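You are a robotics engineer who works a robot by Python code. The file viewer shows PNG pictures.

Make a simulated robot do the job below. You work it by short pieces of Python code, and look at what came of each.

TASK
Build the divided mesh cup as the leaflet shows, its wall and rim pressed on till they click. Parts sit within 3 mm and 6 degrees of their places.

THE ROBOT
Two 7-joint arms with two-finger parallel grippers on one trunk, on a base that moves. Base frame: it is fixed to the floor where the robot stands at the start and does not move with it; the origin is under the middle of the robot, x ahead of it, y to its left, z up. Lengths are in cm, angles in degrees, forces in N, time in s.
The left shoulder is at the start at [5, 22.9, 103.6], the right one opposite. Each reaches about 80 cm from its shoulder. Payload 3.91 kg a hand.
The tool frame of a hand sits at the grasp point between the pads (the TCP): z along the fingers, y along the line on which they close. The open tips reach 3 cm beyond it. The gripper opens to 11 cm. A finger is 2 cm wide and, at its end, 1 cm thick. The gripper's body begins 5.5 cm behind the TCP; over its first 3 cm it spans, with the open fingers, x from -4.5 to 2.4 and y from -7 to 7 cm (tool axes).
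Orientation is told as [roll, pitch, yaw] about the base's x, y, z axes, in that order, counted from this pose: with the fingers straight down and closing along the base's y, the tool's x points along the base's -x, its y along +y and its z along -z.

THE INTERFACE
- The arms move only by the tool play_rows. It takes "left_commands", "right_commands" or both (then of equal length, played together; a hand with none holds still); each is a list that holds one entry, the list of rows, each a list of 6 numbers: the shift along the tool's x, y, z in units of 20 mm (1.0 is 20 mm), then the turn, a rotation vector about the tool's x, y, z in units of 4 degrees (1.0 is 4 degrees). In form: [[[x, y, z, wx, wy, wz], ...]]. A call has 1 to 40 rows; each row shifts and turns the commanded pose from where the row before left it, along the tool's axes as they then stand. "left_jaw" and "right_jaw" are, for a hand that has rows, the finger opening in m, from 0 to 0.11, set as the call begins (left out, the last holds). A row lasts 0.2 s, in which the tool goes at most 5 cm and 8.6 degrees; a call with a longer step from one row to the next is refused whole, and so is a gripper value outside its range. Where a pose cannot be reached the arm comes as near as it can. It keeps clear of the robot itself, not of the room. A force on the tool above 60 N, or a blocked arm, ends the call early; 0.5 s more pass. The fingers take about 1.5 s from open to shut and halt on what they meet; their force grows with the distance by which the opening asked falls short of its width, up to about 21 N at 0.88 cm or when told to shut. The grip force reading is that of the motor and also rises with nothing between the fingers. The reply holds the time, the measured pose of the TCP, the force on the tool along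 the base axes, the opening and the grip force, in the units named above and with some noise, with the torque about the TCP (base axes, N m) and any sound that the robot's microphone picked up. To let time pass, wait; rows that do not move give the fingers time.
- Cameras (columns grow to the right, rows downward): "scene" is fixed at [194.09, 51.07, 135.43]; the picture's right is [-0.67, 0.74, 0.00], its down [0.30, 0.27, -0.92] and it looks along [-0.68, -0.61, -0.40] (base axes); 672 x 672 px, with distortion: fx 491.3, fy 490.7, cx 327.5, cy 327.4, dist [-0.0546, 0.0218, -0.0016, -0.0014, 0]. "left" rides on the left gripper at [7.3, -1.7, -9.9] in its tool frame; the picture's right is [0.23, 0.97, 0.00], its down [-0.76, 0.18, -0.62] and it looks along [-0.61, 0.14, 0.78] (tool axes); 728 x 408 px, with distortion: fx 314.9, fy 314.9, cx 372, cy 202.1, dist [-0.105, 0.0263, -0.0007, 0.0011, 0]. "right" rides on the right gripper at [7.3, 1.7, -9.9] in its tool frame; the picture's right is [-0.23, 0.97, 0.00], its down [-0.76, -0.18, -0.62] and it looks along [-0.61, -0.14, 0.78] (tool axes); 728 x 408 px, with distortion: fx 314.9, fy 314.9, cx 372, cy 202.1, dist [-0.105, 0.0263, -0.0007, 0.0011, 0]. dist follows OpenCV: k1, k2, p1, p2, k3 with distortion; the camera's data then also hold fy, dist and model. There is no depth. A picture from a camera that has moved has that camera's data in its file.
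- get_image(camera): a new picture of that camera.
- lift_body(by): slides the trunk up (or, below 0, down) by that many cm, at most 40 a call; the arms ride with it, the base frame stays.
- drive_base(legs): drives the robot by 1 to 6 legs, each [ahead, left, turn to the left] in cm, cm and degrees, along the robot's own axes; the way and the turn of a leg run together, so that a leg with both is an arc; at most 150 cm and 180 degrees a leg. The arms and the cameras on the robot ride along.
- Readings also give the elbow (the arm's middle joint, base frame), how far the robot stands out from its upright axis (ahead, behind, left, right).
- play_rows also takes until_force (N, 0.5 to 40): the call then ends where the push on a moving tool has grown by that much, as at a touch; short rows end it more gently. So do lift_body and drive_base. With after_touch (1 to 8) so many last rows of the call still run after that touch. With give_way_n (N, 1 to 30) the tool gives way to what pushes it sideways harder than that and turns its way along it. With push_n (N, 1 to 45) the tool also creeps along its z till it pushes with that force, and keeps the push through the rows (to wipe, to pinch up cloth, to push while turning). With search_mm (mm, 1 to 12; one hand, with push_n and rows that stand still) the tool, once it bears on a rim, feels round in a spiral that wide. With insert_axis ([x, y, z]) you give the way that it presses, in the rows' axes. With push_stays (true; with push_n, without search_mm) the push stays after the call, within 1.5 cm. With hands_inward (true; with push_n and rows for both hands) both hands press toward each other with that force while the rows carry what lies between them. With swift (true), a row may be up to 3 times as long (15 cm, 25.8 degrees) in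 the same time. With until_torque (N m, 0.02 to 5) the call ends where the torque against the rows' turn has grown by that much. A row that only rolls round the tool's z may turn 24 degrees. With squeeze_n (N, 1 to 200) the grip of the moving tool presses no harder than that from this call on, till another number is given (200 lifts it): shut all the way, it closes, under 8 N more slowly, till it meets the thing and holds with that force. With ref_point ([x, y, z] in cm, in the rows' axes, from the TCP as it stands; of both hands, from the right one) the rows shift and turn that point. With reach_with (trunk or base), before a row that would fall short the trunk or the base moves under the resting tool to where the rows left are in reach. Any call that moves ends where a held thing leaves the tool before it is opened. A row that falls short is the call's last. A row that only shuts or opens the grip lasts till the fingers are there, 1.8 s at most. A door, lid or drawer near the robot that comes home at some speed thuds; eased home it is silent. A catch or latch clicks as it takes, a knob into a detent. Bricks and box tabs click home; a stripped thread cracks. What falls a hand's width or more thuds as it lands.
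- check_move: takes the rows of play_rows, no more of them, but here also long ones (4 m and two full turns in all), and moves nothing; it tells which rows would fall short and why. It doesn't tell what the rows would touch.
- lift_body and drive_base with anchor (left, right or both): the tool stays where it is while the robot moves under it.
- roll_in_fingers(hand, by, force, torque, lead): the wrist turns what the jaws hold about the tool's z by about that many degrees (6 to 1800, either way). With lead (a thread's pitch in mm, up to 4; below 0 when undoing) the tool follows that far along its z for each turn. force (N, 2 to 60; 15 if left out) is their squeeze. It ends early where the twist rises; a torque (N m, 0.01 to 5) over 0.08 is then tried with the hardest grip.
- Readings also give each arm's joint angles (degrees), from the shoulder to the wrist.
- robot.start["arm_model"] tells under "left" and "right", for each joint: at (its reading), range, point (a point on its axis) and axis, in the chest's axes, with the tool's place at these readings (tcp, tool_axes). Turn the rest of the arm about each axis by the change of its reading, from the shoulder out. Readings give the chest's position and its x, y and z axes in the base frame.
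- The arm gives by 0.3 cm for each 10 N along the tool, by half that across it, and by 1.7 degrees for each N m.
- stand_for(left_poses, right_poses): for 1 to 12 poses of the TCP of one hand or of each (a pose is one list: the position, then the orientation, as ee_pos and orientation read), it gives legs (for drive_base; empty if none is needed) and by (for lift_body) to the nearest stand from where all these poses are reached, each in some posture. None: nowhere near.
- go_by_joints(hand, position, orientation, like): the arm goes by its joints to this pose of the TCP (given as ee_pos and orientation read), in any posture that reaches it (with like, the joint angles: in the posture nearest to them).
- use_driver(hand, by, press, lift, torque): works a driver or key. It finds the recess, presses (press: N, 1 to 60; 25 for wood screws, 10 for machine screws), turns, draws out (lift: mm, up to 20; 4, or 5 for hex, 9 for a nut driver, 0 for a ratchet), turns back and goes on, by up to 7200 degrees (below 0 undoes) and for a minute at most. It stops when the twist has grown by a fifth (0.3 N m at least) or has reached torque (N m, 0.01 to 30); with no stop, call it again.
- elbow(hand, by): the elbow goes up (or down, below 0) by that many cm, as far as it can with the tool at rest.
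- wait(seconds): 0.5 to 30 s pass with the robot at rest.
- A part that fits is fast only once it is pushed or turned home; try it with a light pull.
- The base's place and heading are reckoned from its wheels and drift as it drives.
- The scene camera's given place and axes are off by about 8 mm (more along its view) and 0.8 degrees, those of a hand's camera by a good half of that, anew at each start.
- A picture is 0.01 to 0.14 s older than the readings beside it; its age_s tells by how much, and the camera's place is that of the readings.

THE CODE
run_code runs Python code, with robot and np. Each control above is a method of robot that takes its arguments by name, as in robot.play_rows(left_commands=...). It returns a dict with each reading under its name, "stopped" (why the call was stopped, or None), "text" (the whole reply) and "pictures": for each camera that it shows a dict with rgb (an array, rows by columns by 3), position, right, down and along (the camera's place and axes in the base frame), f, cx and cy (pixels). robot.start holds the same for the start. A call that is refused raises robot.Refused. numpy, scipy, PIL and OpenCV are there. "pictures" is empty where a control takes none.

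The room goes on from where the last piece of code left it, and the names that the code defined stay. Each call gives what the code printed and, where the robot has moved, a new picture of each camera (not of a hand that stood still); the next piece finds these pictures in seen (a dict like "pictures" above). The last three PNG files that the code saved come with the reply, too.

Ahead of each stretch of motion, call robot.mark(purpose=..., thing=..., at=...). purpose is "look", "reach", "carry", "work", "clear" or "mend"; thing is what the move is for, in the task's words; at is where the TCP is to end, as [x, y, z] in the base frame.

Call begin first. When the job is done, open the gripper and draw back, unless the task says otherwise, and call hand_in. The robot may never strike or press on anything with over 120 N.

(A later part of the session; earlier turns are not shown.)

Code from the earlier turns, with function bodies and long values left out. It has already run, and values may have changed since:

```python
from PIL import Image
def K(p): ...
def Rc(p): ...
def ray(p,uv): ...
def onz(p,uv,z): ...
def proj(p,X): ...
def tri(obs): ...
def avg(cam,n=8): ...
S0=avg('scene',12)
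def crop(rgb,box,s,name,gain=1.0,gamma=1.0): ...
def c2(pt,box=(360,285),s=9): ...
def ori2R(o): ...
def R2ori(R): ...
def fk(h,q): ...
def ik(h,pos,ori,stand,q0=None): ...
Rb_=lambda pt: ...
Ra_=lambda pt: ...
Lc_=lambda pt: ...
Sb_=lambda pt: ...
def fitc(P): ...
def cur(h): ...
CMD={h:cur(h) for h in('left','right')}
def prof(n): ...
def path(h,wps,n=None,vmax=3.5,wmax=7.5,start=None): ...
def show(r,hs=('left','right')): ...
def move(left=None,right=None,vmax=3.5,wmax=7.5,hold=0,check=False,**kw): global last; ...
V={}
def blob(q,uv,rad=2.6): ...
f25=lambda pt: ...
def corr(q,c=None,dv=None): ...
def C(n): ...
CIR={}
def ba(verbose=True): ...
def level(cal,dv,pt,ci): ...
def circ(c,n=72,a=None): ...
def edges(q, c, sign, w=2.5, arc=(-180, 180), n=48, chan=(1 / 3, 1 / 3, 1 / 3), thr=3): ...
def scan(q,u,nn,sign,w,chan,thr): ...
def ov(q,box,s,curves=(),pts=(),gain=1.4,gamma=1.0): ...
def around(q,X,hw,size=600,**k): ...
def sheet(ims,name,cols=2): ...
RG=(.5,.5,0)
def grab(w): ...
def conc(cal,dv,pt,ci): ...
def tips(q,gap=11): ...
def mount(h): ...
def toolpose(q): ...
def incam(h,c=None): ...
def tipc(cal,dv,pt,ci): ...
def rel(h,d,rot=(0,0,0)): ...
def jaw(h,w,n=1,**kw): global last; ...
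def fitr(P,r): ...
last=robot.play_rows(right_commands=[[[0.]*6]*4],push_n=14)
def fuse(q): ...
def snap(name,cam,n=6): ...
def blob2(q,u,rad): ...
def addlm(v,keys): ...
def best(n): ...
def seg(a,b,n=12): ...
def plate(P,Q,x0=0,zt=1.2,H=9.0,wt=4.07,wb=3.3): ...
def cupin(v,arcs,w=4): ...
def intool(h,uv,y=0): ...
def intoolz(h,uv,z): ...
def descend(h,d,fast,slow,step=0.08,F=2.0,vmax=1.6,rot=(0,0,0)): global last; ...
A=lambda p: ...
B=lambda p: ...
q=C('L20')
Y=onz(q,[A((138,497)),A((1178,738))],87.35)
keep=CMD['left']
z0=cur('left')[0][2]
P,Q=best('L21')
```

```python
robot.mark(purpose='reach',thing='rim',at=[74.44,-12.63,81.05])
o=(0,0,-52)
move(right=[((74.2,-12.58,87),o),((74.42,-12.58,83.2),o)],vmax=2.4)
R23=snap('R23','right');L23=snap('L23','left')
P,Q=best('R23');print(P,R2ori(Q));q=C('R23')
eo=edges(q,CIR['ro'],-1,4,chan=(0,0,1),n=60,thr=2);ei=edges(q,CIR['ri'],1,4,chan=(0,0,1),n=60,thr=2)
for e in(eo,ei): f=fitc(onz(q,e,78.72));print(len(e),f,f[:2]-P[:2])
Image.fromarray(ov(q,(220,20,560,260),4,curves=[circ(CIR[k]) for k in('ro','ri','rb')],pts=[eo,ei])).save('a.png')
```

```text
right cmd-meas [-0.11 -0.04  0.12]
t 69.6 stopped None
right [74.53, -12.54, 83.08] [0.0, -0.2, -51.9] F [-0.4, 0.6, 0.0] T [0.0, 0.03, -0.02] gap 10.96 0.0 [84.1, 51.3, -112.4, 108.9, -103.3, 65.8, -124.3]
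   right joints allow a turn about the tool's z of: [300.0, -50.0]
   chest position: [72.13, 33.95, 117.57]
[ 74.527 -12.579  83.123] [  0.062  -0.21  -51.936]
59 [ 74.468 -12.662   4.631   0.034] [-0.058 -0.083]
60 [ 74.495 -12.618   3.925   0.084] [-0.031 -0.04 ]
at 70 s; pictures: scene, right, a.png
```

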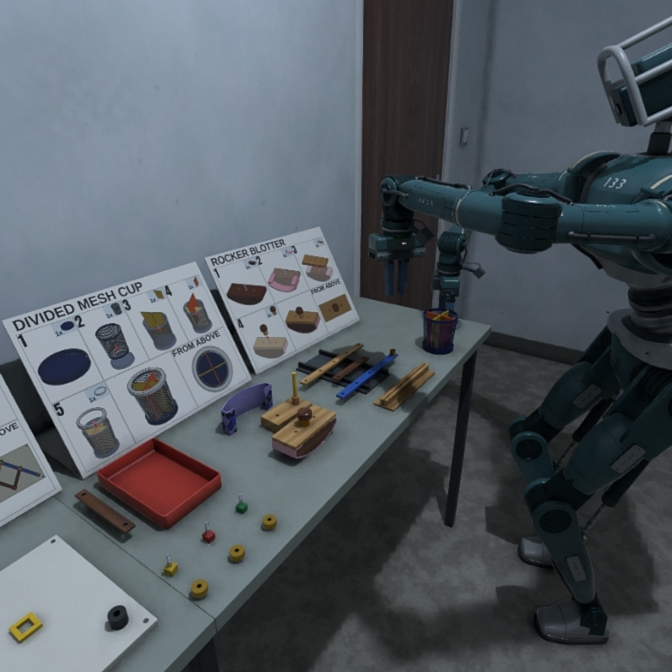

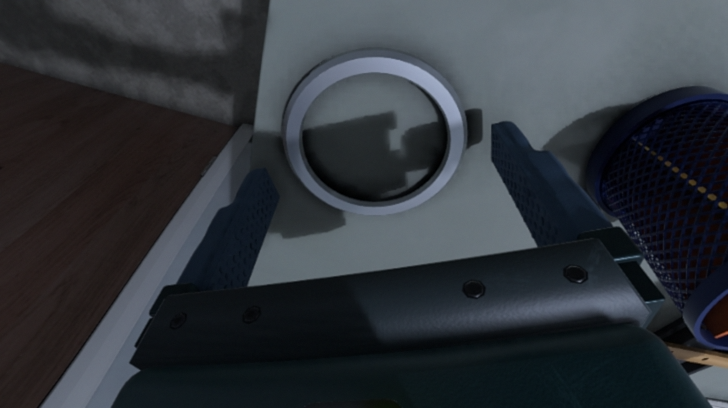

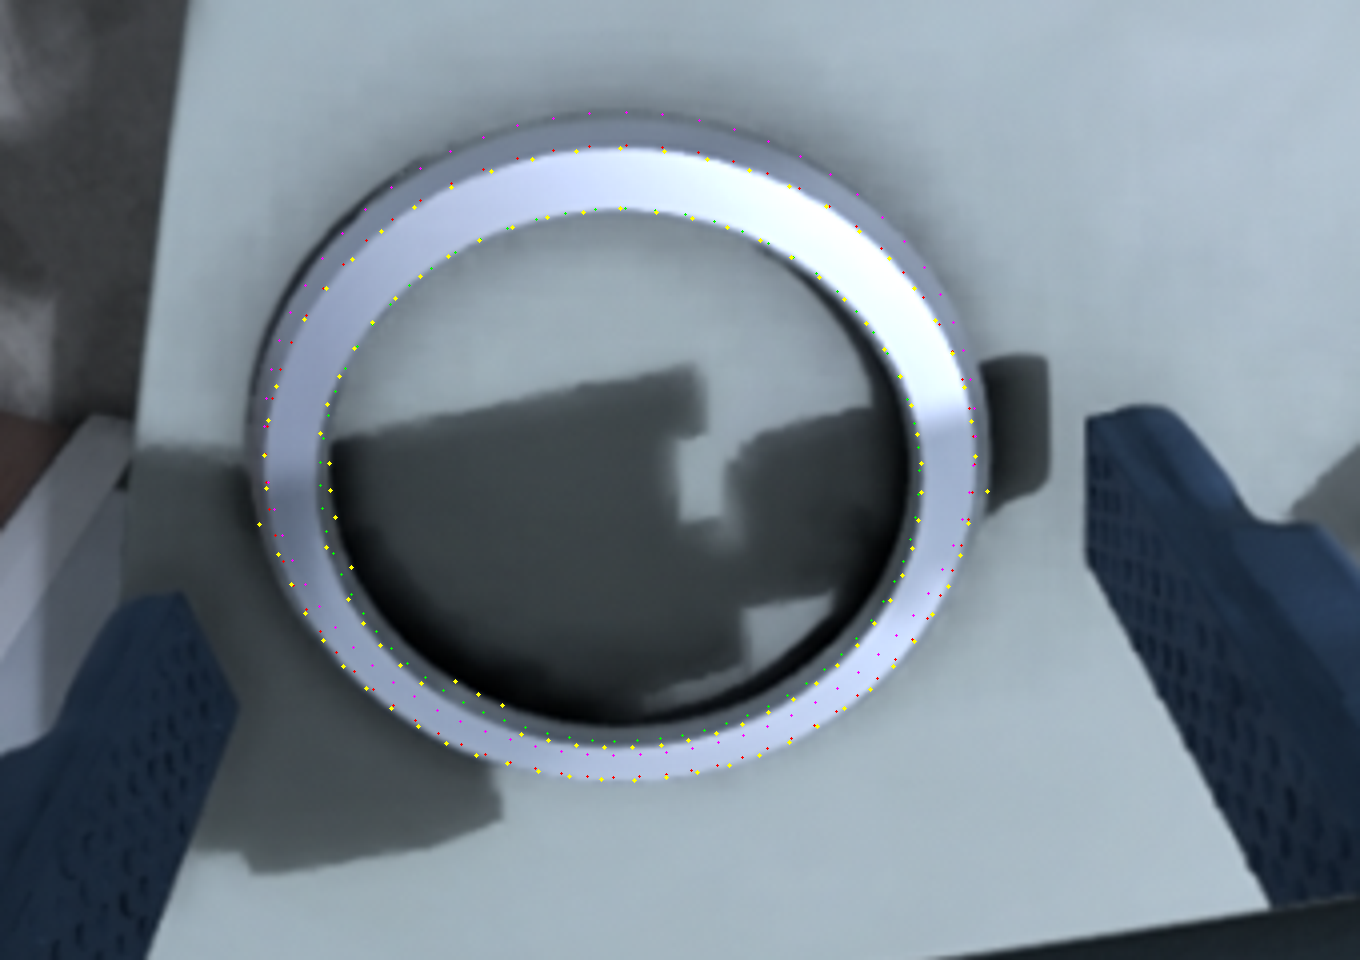

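```python
robot.mark(purpose='reach',thing='rim',at=[74.46,-12.64,81.0])
keep=CMD['right'];z0=cur('right')[0][2]
move(right=[rel('right',(-0.06,-0.08,-2.08))],vmax=0.45,until_force=3)
if last['stopped']:
    CMD['right']=(keep[0]+[-.06,-.08,cur('right')[0][2]-z0],keep[1]);move(right=[rel('right',(0,0,0.1))])
R24=snap('R24','right')
jaw('right',0.0)
R25=snap('R25','right');L25=snap('L25','left')
P,Q=best('R25');print(P,R2ori(Q));q=C('R25')
eo=edges(q,CIR['ro'],-1,4,chan=(0,0,1),n=60,thr=2)
f=fitc(onz(q,eo,78.72));print(len(eo),f,f[:2]-P[:2])
Image.fromarray(ov(q,(220,20,560,260),4,curves=[circ(CIR[k]) for k in('ro','ri')])).save('a.png')
Image.fromarray(around(C('L25'),CIR['ro'][:3],60,900)).save('b.png')
```

```text
right cmd-meas [-0.01  0.07 -0.05]
t 71.6 stopped None
right [74.37, -12.73, 81.17] [0.0, -0.3, -51.9] F [0.8, -0.2, -0.2] T [0.0, -0.01, 0.02] gap 10.96 0.0 [81.7, 50.3, -113.1, 106.8, -105.1, 63.5, -124.4]
   right joints allow a turn about the tool's z of: [300.0, -50.0]
   chest position: [72.13, 33.96, 117.57]
t 72.7 stopped None
right [74.39, -12.75, 81.2] [0.5, 0.2, -52.0] F [0.3, -0.1, 0.6] T [-0.02, -0.01, -0.01] gap 9.48 20.7 [81.6, 50.4, -112.8, 106.4, -104.2, 63.6, -125.2]
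   left_mean force: [0.1, -0.05, -0.15]
   right_mean force: [-0.32, -0.01, 0.26]
   right joints allow a turn about the tool's z of: [300.0, -50.0]
   chest position: [72.14, 33.96, 117.57]
[ 74.445 -12.754  81.131] [  0.425   0.199 -52.009]
60 [ 74.434 -12.753   4.643   0.016] [-0.011  0.   ]
at 73 s; pictures: scene, right, a.png, b.png
```

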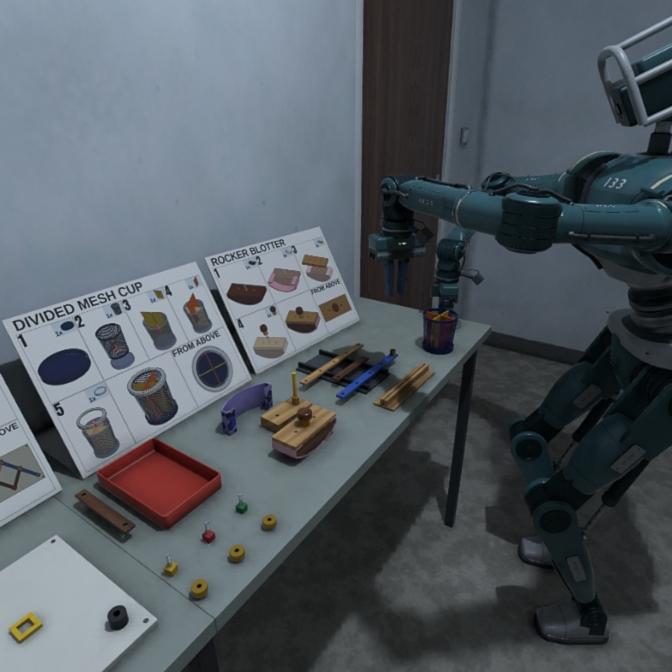

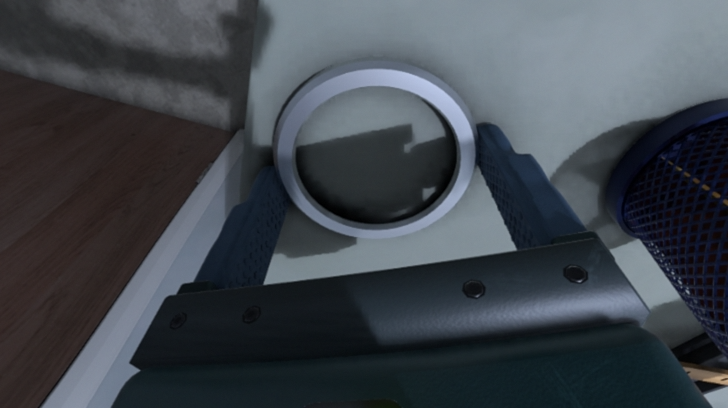

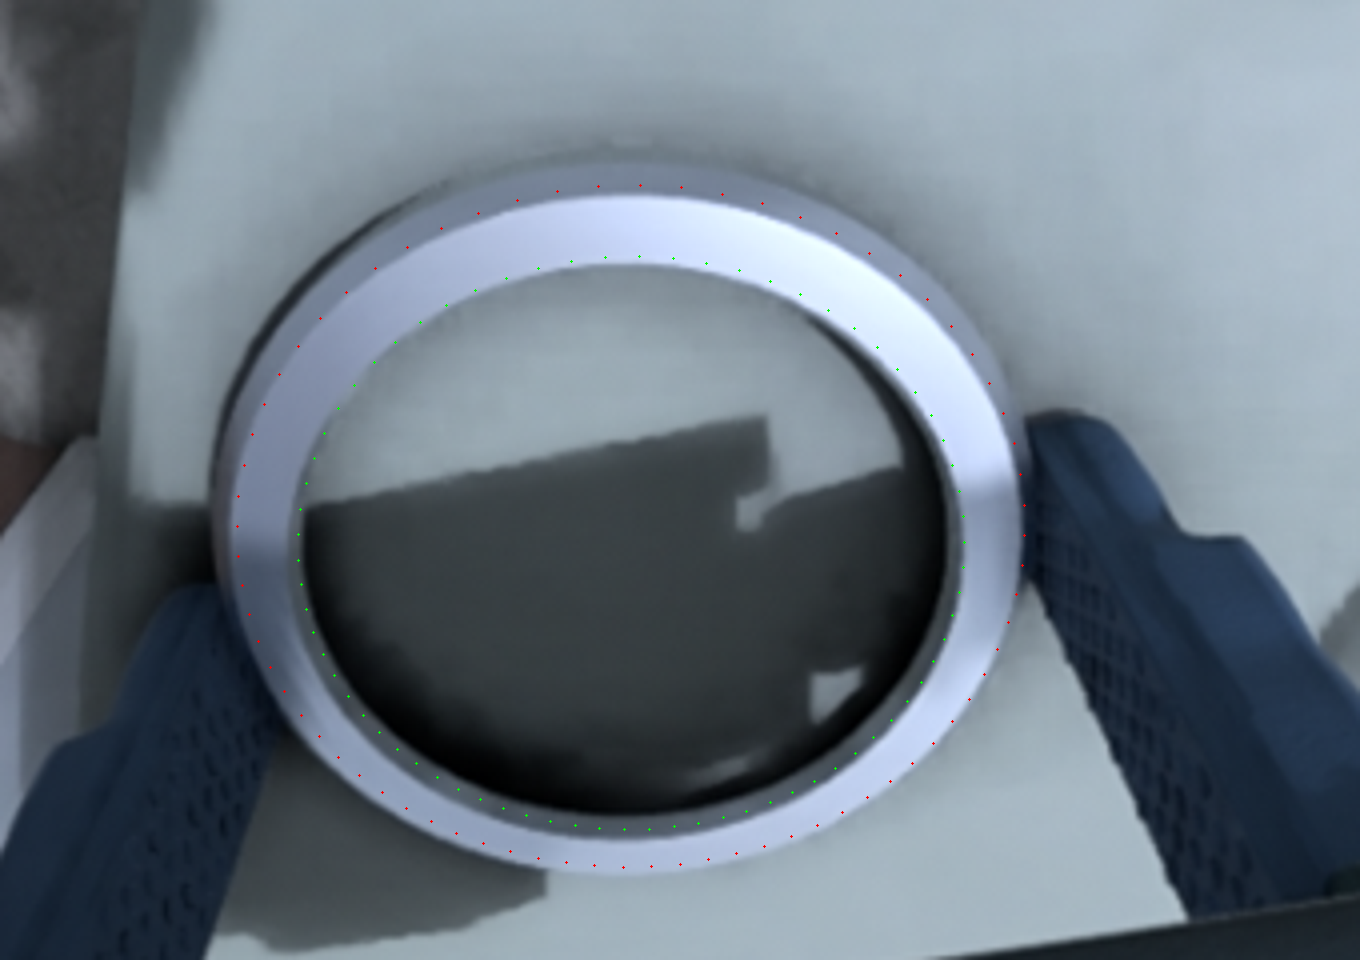

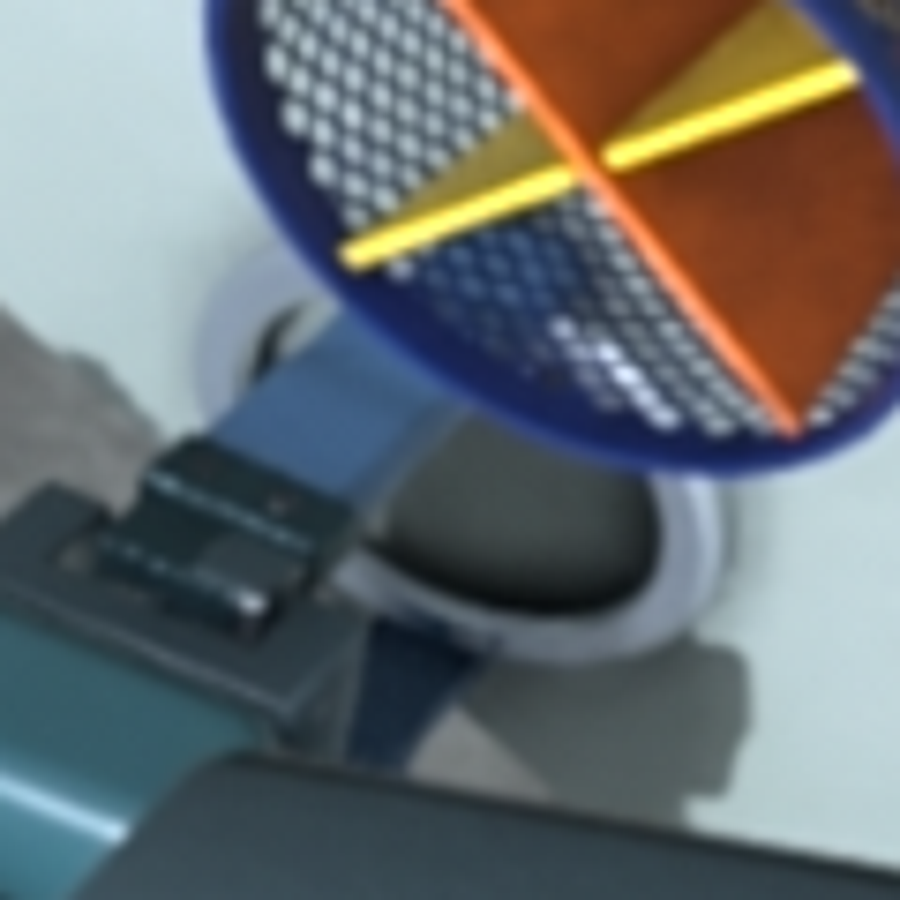

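```python
robot.mark(purpose='carry',thing='rim',at=[89.68,-5.95,91.3])
EO25=eo
move(right=[((74.8,-12.5,88.5),o),((79,-10.6,92.8),o),((88.2,-6.6,93.0),o),((89.66,-5.93,91.3),o)],vmax=2.2)
R26=snap('R26','right');L26=snap('L26','left');S26=snap('S26','scene',10)
P,Q=best('R26');print(P,R2ori(Q));q=C('R26')
rc=np.r_[P[:2],P[2]-2.41,4.64]
Image.fromarray(ov(q,(220,20,560,260),4,curves=[circ(rc),circ(CIR['ct']),circ(CIR['cb'])],pts=[EO25])).save('a.png')
sheet([around(C('L26'),CIR['ct'][:3],65,850,curves=[circ(rc),circ(CIR['ct'])]),around(C('S26'),CIR['ct'][:3],32,850,gain=1.8)],'b.png')
```

```text
right cmd-meas [-0.   -0.05 -0.06]
t 76.0 stopped None
right [89.66, -5.88, 91.36] [0.3, -0.2, -52.1] F [-0.6, 0.0, -0.1] T [0.01, -0.02, 0.05] gap 9.48 21.1 [90.9, 25.5, -104.5, 101.0, -92.0, 75.6, -109.8]
   right joints allow a turn about the tool's z of: [280.0, -60.0]
   chest position: [72.2, 34.0, 117.81]
[89.7   -5.883 91.379] [  0.383  -0.156 -52.117]
at 76 s; pictures: scene, right, a.png, b.png
```

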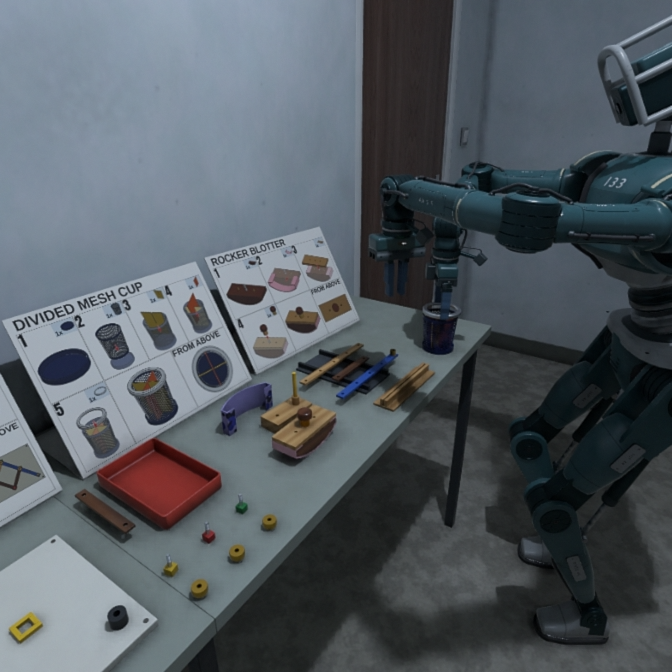

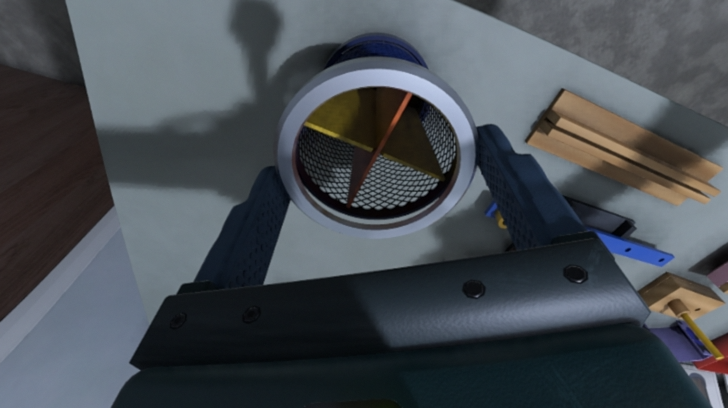

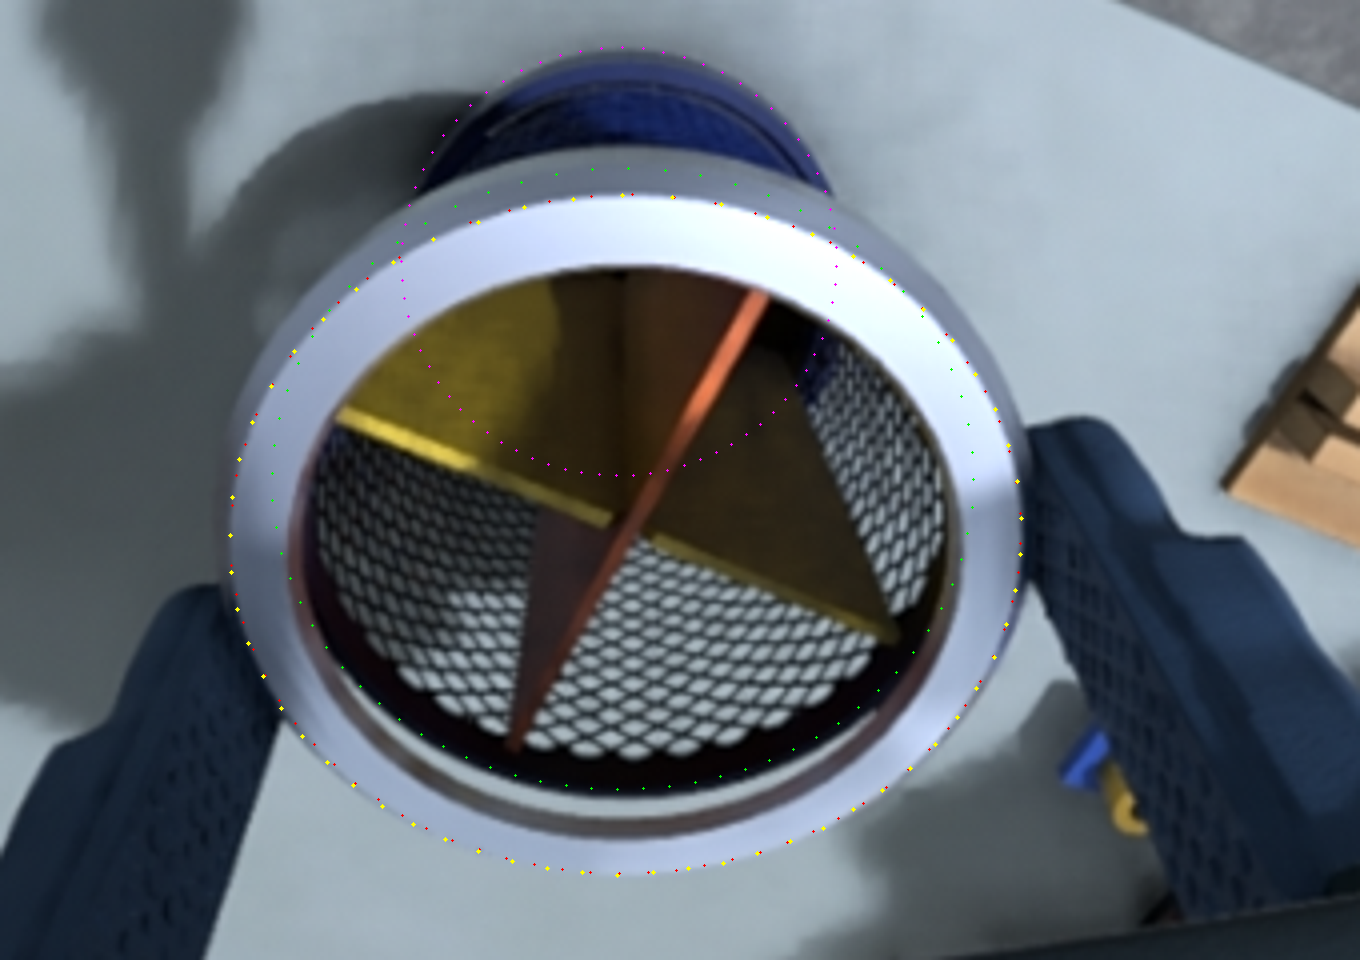

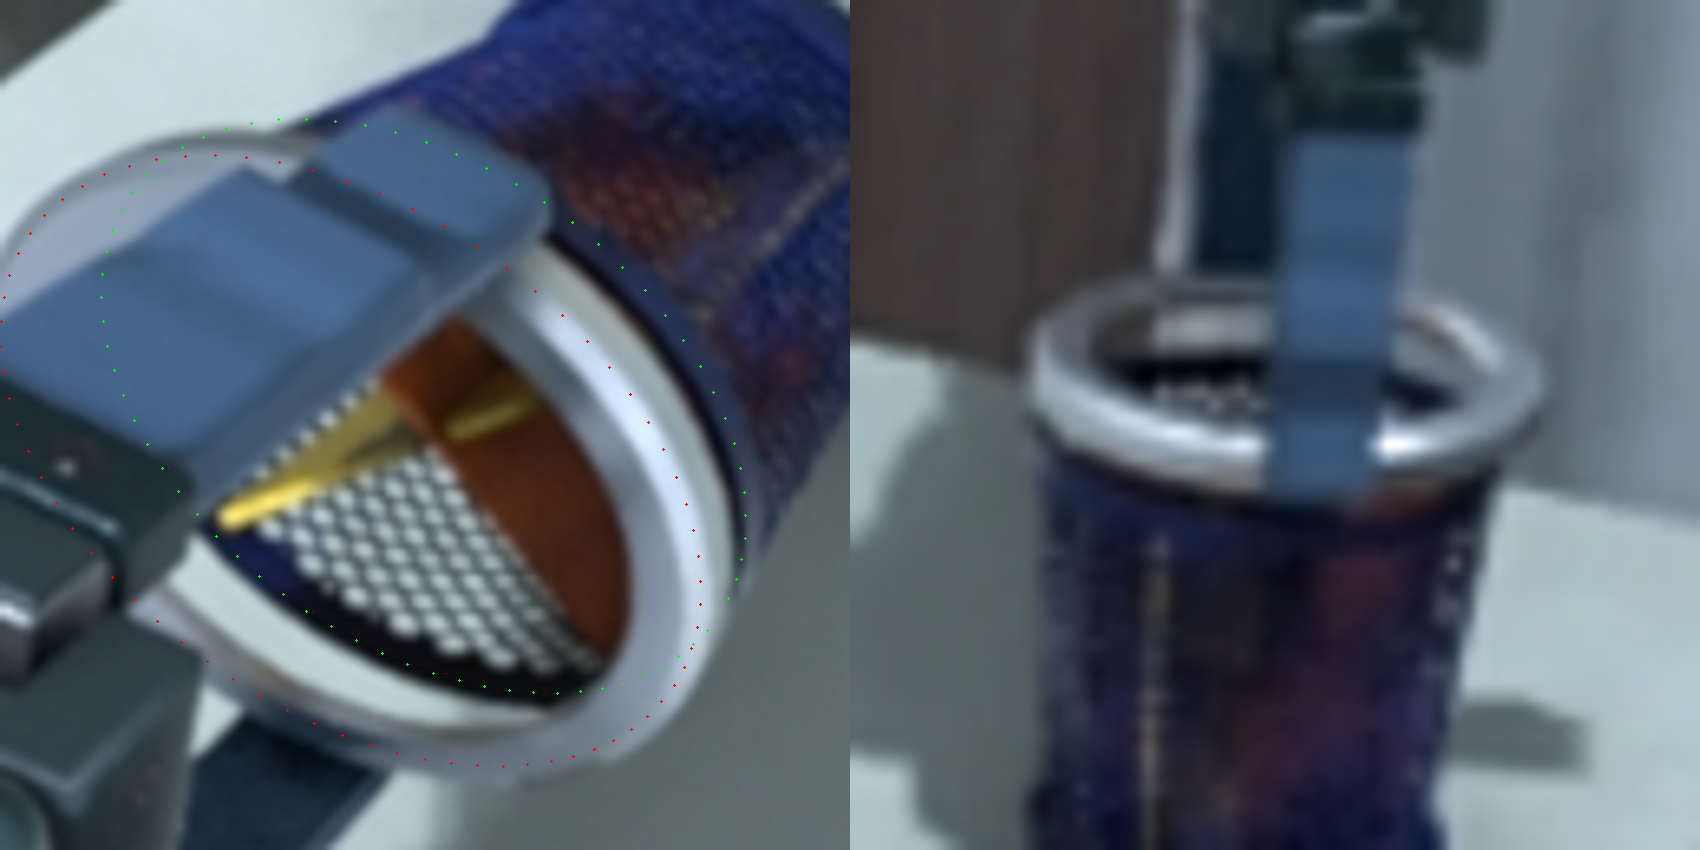

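```python
q=C('R26');P,Q=best('R26')
e=edges(q,CIR['ct']+[0,0,.12,0],1,3,(-45,45),chan=RG,n=40,thr=5)
for z in(87.3,87.4,87.5): X=onz(q,e,z);print(z,fitc(X),fitr(X,4.45)[:2]-P[:2],'cross',onz(q,c2((632,530),(220,20),4),z-.1)[0,:2]-P[:2])
e=edges(q,CIR['cb'],1,3,(130,230),chan=RG,n=40,thr=4);X=onz(q,e,77.95);print('base',fitc(X),fitr(X,4.1)[:2]-P[:2])
e=edges(q,np.r_[CIR['cb'][:2],78.92,4.1],1,2,(135,225),chan=(.5,.5,-1),n=40,thr=2);X=onz(q,e,78.92);print('lip',len(e),fitc(X),fitr(X,4.1)[:2]-P[:2])
q2=C('L22');e=np.vstack([edges(q2,CIR['ct']+[0,0,.1,0],1,3,a,chan=(.5,.5,-1),n=40,thr=3) for a in[(-100,100)]])
e3=edges(C('R22'),CIR['ct']+[0,0,.1,0],1,3,(-10,100),chan=(.5,.5,-1),n=40,thr=3)
for z in(87.3,87.4,87.5): print(z,'L',fitc(onz(q2,e,z)),'R',fitr(onz(C('R22'),e3,z),4.45))
q2=C('L26');e=np.vstack([edges(q2,rc,1,3,a,chan=(0,1,0),n=20,thr=3) for a in[(5,60),(-90,-65)]]);print('ring L',len(e),fitc(onz(q2,e,rc[2])))
```

```text
87.3 [89.872 -6.073  4.492  0.007] [ 0.192 -0.231] cross [ 0.145 -0.058]
87.4 [89.845 -6.02   4.46   0.007] [ 0.15  -0.147] cross [ 0.118 -0.007]
87.5 [89.818 -5.967  4.428  0.006] [ 0.108 -0.063] cross [0.091 0.045]
base [89.76  -5.78   3.949  0.015] [ 0.118 -0.052]
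lip 34 [89.874 -6.129  4.282  0.018] [ 0.117 -0.061]
87.3 L [89.42  -6.075  4.528  0.012] R [90.109 -5.912  0.028]
87.4 L [89.518 -6.046  4.509  0.012] R [89.971 -5.929  0.025]
87.5 L [89.617 -6.018  4.49   0.012] R [89.833 -5.945  0.022]
ring L 22 [90.49  -5.988  5.277  0.11 ]
at 76 s; pictures: none, as the robot has not moved
```

```python
robot.mark(purpose='work',thing='rim',at=[89.78,-5.94,90.2])
keep=CMD['right'];z0=cur('right')[0][2]
move(right=[rel('right',(0.10,-0.05,-0.3)),rel('right',(0.10,-0.05,-1.7))],vmax=0.18,until_force=7)
R27=snap('R27','right');L27=snap('L27','left');S27=snap('S27','scene',10)
P,Q=best('R27');print(P,R2ori(Q));q=C('R27')
Image.fromarray(ov(q,(220,20,560,260),4,pts=[EO25])).save('a.png')
sheet([around(C('L27'),CIR['ct'][:3],65,850),around(C('S27'),CIR['ct'][:3],32,850,gain=1.8)],'b.png')
```

```text
right cmd-meas [0. 0. 0.]
t 79.2 stopped stopped in row 13 (right hand): the force on the tool changed by as much as was asked; the commanded pose now lies on the row's line, as far along as the tool got
right [89.95, -6.04, 90.18] [0.4, -0.1, -52.0] F [0.1, 0.0, 1.1] T [0.0, -0.05, -0.03] gap 9.48 20.9 [89.5, 25.0, -105.1, 99.9, -93.2, 74.5, -110.2]
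   right joints allow a turn about the tool's z of: [280.0, -60.0]
   chest position: [72.19, 34.02, 117.8]
   heard: snap
   stopped in row 13 (right hand): the force on the tool changed by as much as was asked; the commanded pose now lies on the row's line, as far along as the tool got
[89.896 -6.109 90.081] [  0.4    -0.259 -52.129]
at 79 s; pictures: scene, right, a.png, b.png
```

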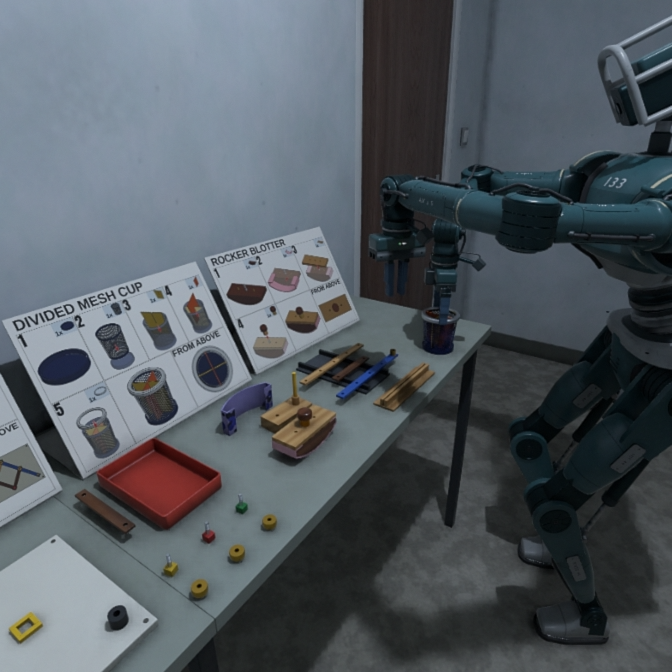

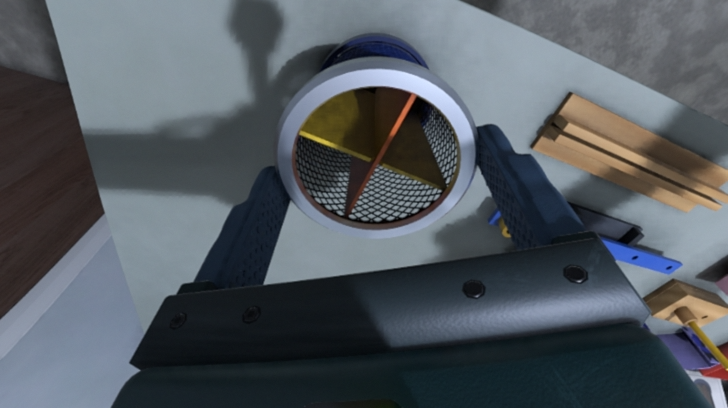

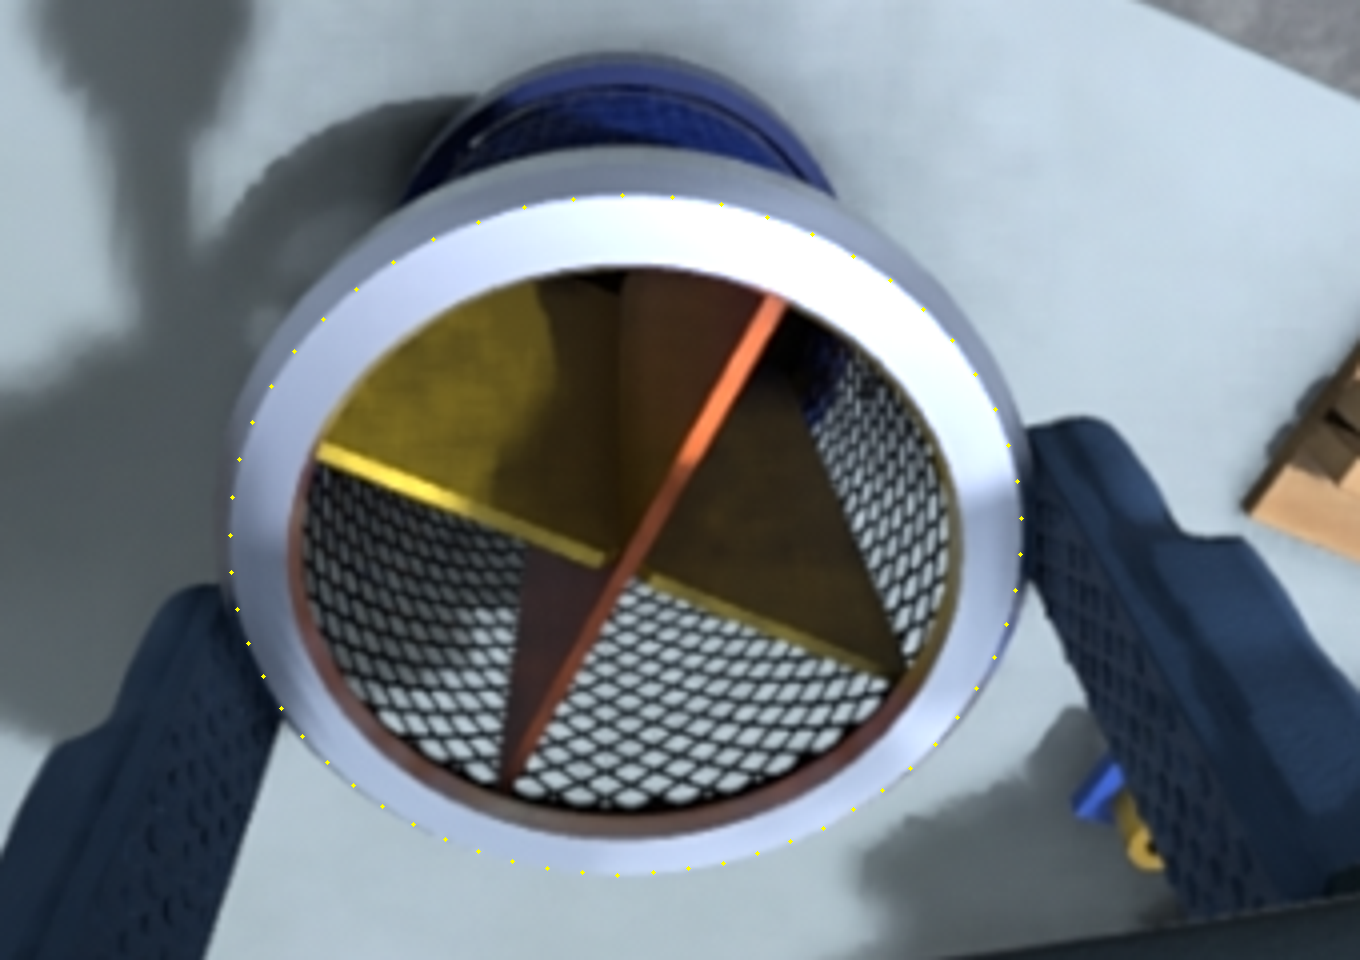

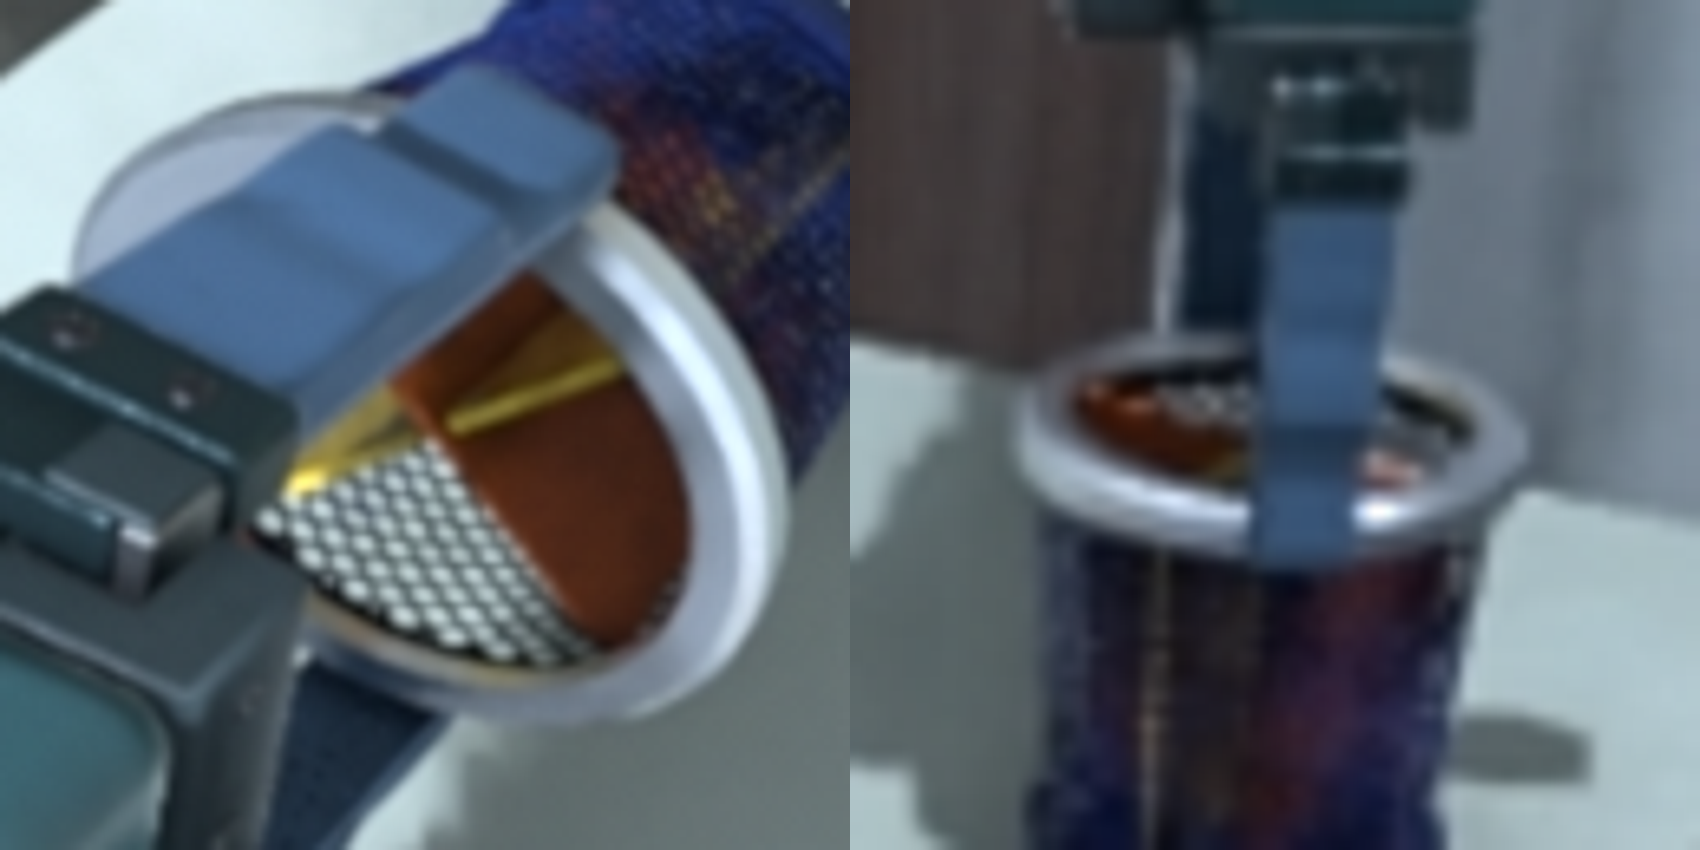

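```python
robot.mark(purpose='work',thing='rim',at=[89.9,-6.05,90.1])
last=robot.play_rows(right_commands=[[[0.]*6]*4],push_n=14);show(last,['right'])
CMD['right']=cur('right');ZS=CMD['right'][0][2]
robot.mark(purpose='work',thing='rim',at=[89.9,-6.05,90.8])
move(right=[rel('right',(0,0,1.1))],vmax=0.5,hold=3)
R28=snap('R28','right');L28=snap('L28','left');S28=snap('S28','scene',10)
sheet([ov(C('R27'),(260,20,500,250),3.3),ov(C('R28'),(260,20,500,250),3.3),around(C('S27'),[89.7,-6,83],32,760,curves=[circ(CIR['cb'])],gain=1.8),around(C('S28'),[89.7,-6,83],32,760,curves=[circ(CIR['cb'])],gain=1.8)],'a.png')
```

```text
t 80.3 stopped None
right [89.85, -6.06, 90.05] [0.1, -0.5, -51.9] F [-1.1, -1.3, 12.5] T [-0.07, 0.11, 0.06] gap 9.48 20.8 [89.3, 24.8, -105.2, 99.7, -93.6, 74.6, -110.1]
   left_mean force: [-0.13, -0.12, -0.19]
   right_mean force: [-1.98, -0.22, 11.56]
   right joints allow a turn about the tool's z of: [280.0, -60.0]
   chest position: [72.24, 34.01, 117.74]
right cmd-meas [ 0.15 -0.07  0.61]
t 81.8 stopped None
right [89.7, -5.99, 90.54] [0.3, -0.2, -52.1] F [-0.2, -0.5, -0.9] T [0.06, -0.02, 0.0] gap 9.48 20.7 [89.8, 25.2, -104.8, 100.3, -92.9, 75.1, -110.0]
   left_mean force: [0.06, -0.08, -0.06]
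   right_mean force: [-0.16, -0.36, -1.27]
   right joints allow a turn about the tool's z of: [280.0, -60.0]
   chest position: [72.17, 33.93, 117.77]
at 82 s; pictures: scene, right, a.png
```

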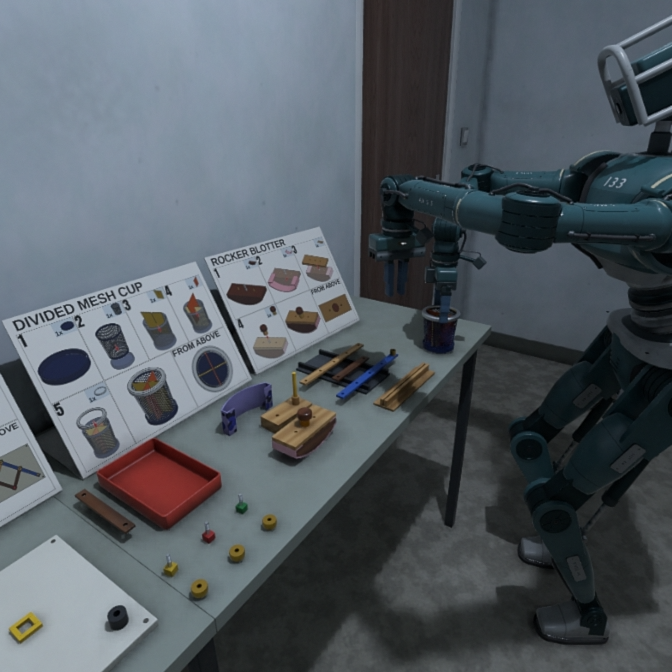

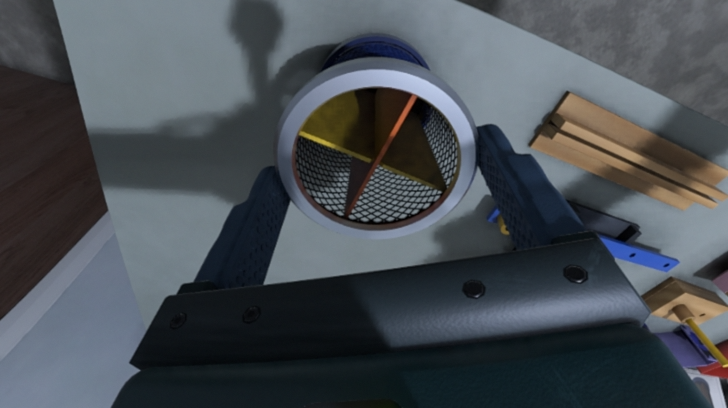

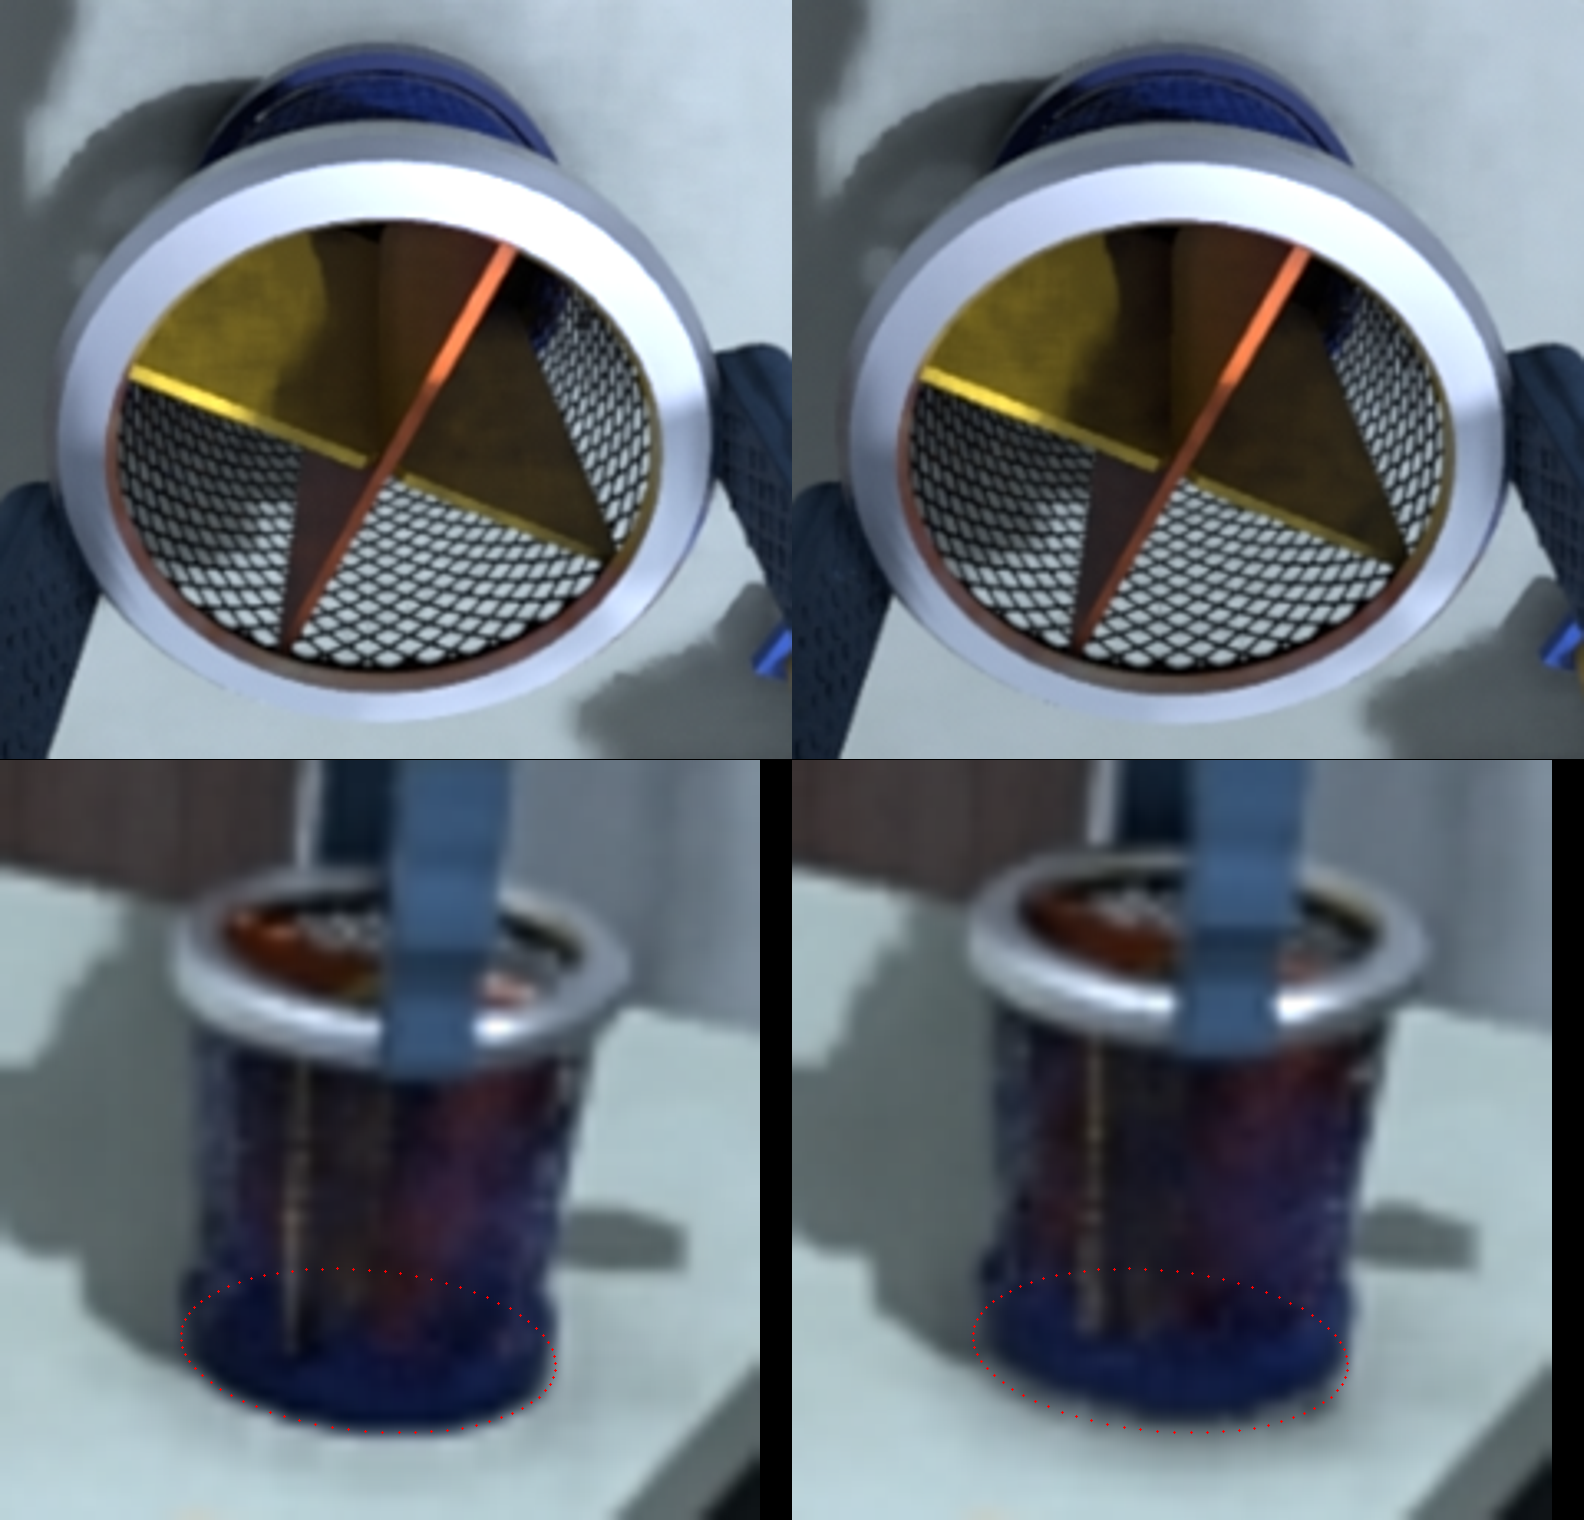

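```python
CMD['right']=cur('right')
robot.mark(purpose='carry',thing='divided mesh cup',at=[89.7,-6.0,90.1])
move(right=[rel('right',(0,0,-0.44))],vmax=0.2)
robot.mark(purpose='clear',thing='divided mesh cup',at=[82,-3,103])
jaw('right',0.11)
move(right=[rel('right',(0,0,3.0)),((82,-3,103),o)],left=[rel('left',(0,0,0))],vmax=2.4,left_jaw=0.11)
R29=snap('R29','right');L29=snap('L29','left');S29=snap('S29','scene',10)
top=np.array([89.75,-6.0,87.75,4.64])
for v in('R29','L29'):
    q=C(v);e=edges(q,top-[0,0,0,.72],1,3,(100,260),chan=(0,0,1),n=30,thr=4);e2=edges(q,CIR['cb'],1,3,(130,230),chan=RG,n=30,thr=4)
    print(v,'rim',fitr(onz(q,e,87.75),3.92),'base',fitr(onz(q,e2,77.95),4.1))
sheet([around(C('R29'),[89.7,-6,85],75,750),around(C('L29'),[89.7,-6,84],80,750),around(C('S29'),[89.7,-6,83],32,750,gain=1.8),ov(V['S29'],(118,360,190,432),750/72,gain=1.4)],'a.png')
sheet([np.clip(np.abs(V['S29']['rgbf']-S0['rgbf'])*4,0,255).astype(np.uint8),V['S29']['rgb']],'b.png')
```

```text
right cmd-meas [-0.14 -0.05  0.12]
t 82.7 stopped None
right [89.84, -5.94, 89.98] [0.3, -0.1, -52.1] F [0.5, 0.0, -2.0] T [0.01, 0.0, 0.02] gap 9.48 21.3 [89.3, 25.1, -105.0, 100.0, -93.4, 74.7, -110.1]
   right joints allow a turn about the tool's z of: [280.0, -60.0]
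   chest position: [72.17, 33.93, 117.77]
t 83.3 stopped None
right [89.93, -5.97, 90.12] [0.3, -0.2, -52.1] F [-0.4, 0.1, 0.0] T [0.02, 0.03, 0.04] gap 11.0 0.0 [89.3, 24.9, -105.0, 99.9, -93.3, 74.7, -110.0]
   left_mean force: [-0.03, -0.11, -0.04]
   right_mean force: [0.13, 0.15, -0.11]
   right joints allow a turn about the tool's z of: [280.0, -60.0]
   chest position: [72.16, 33.94, 117.77]
left cmd-meas [ 0.06 -0.04  0.15]
right cmd-meas [-0.02 -0.06  0.03]
t 85.7 stopped None
left [110.94, -5.96, 101.85] [-0.2, 0.1, -120.2] F [-0.1, -0.9, -0.3] T [0.01, -0.04, 0.01] gap 10.96 0.1 [93.8, 23.4, -90.3, 74.4, 93.3, -92.2, -11.6]
right [82.02, -2.94, 102.97] [0.0, 0.2, -52.0] F [-0.7, 0.9, 0.5] T [0.0, 0.0, -0.01] gap 11.0 0.1 [103.6, 38.7, -96.5, 120.4, -79.8, 86.6, -104.8]
   left joints allow a turn about the tool's z of: [160.0, -180.0]
   right joints allow a turn about the tool's z of: [300.0, -60.0]
   chest position: [72.16, 33.94, 117.76]
R29 rim [89.712 -5.873  0.013] base [89.714 -5.845  0.112]
L29 rim [89.489 -6.058  0.021] base [89.563 -5.996  0.056]
at 86 s; pictures: scene, right, left, a.png, b.png
```

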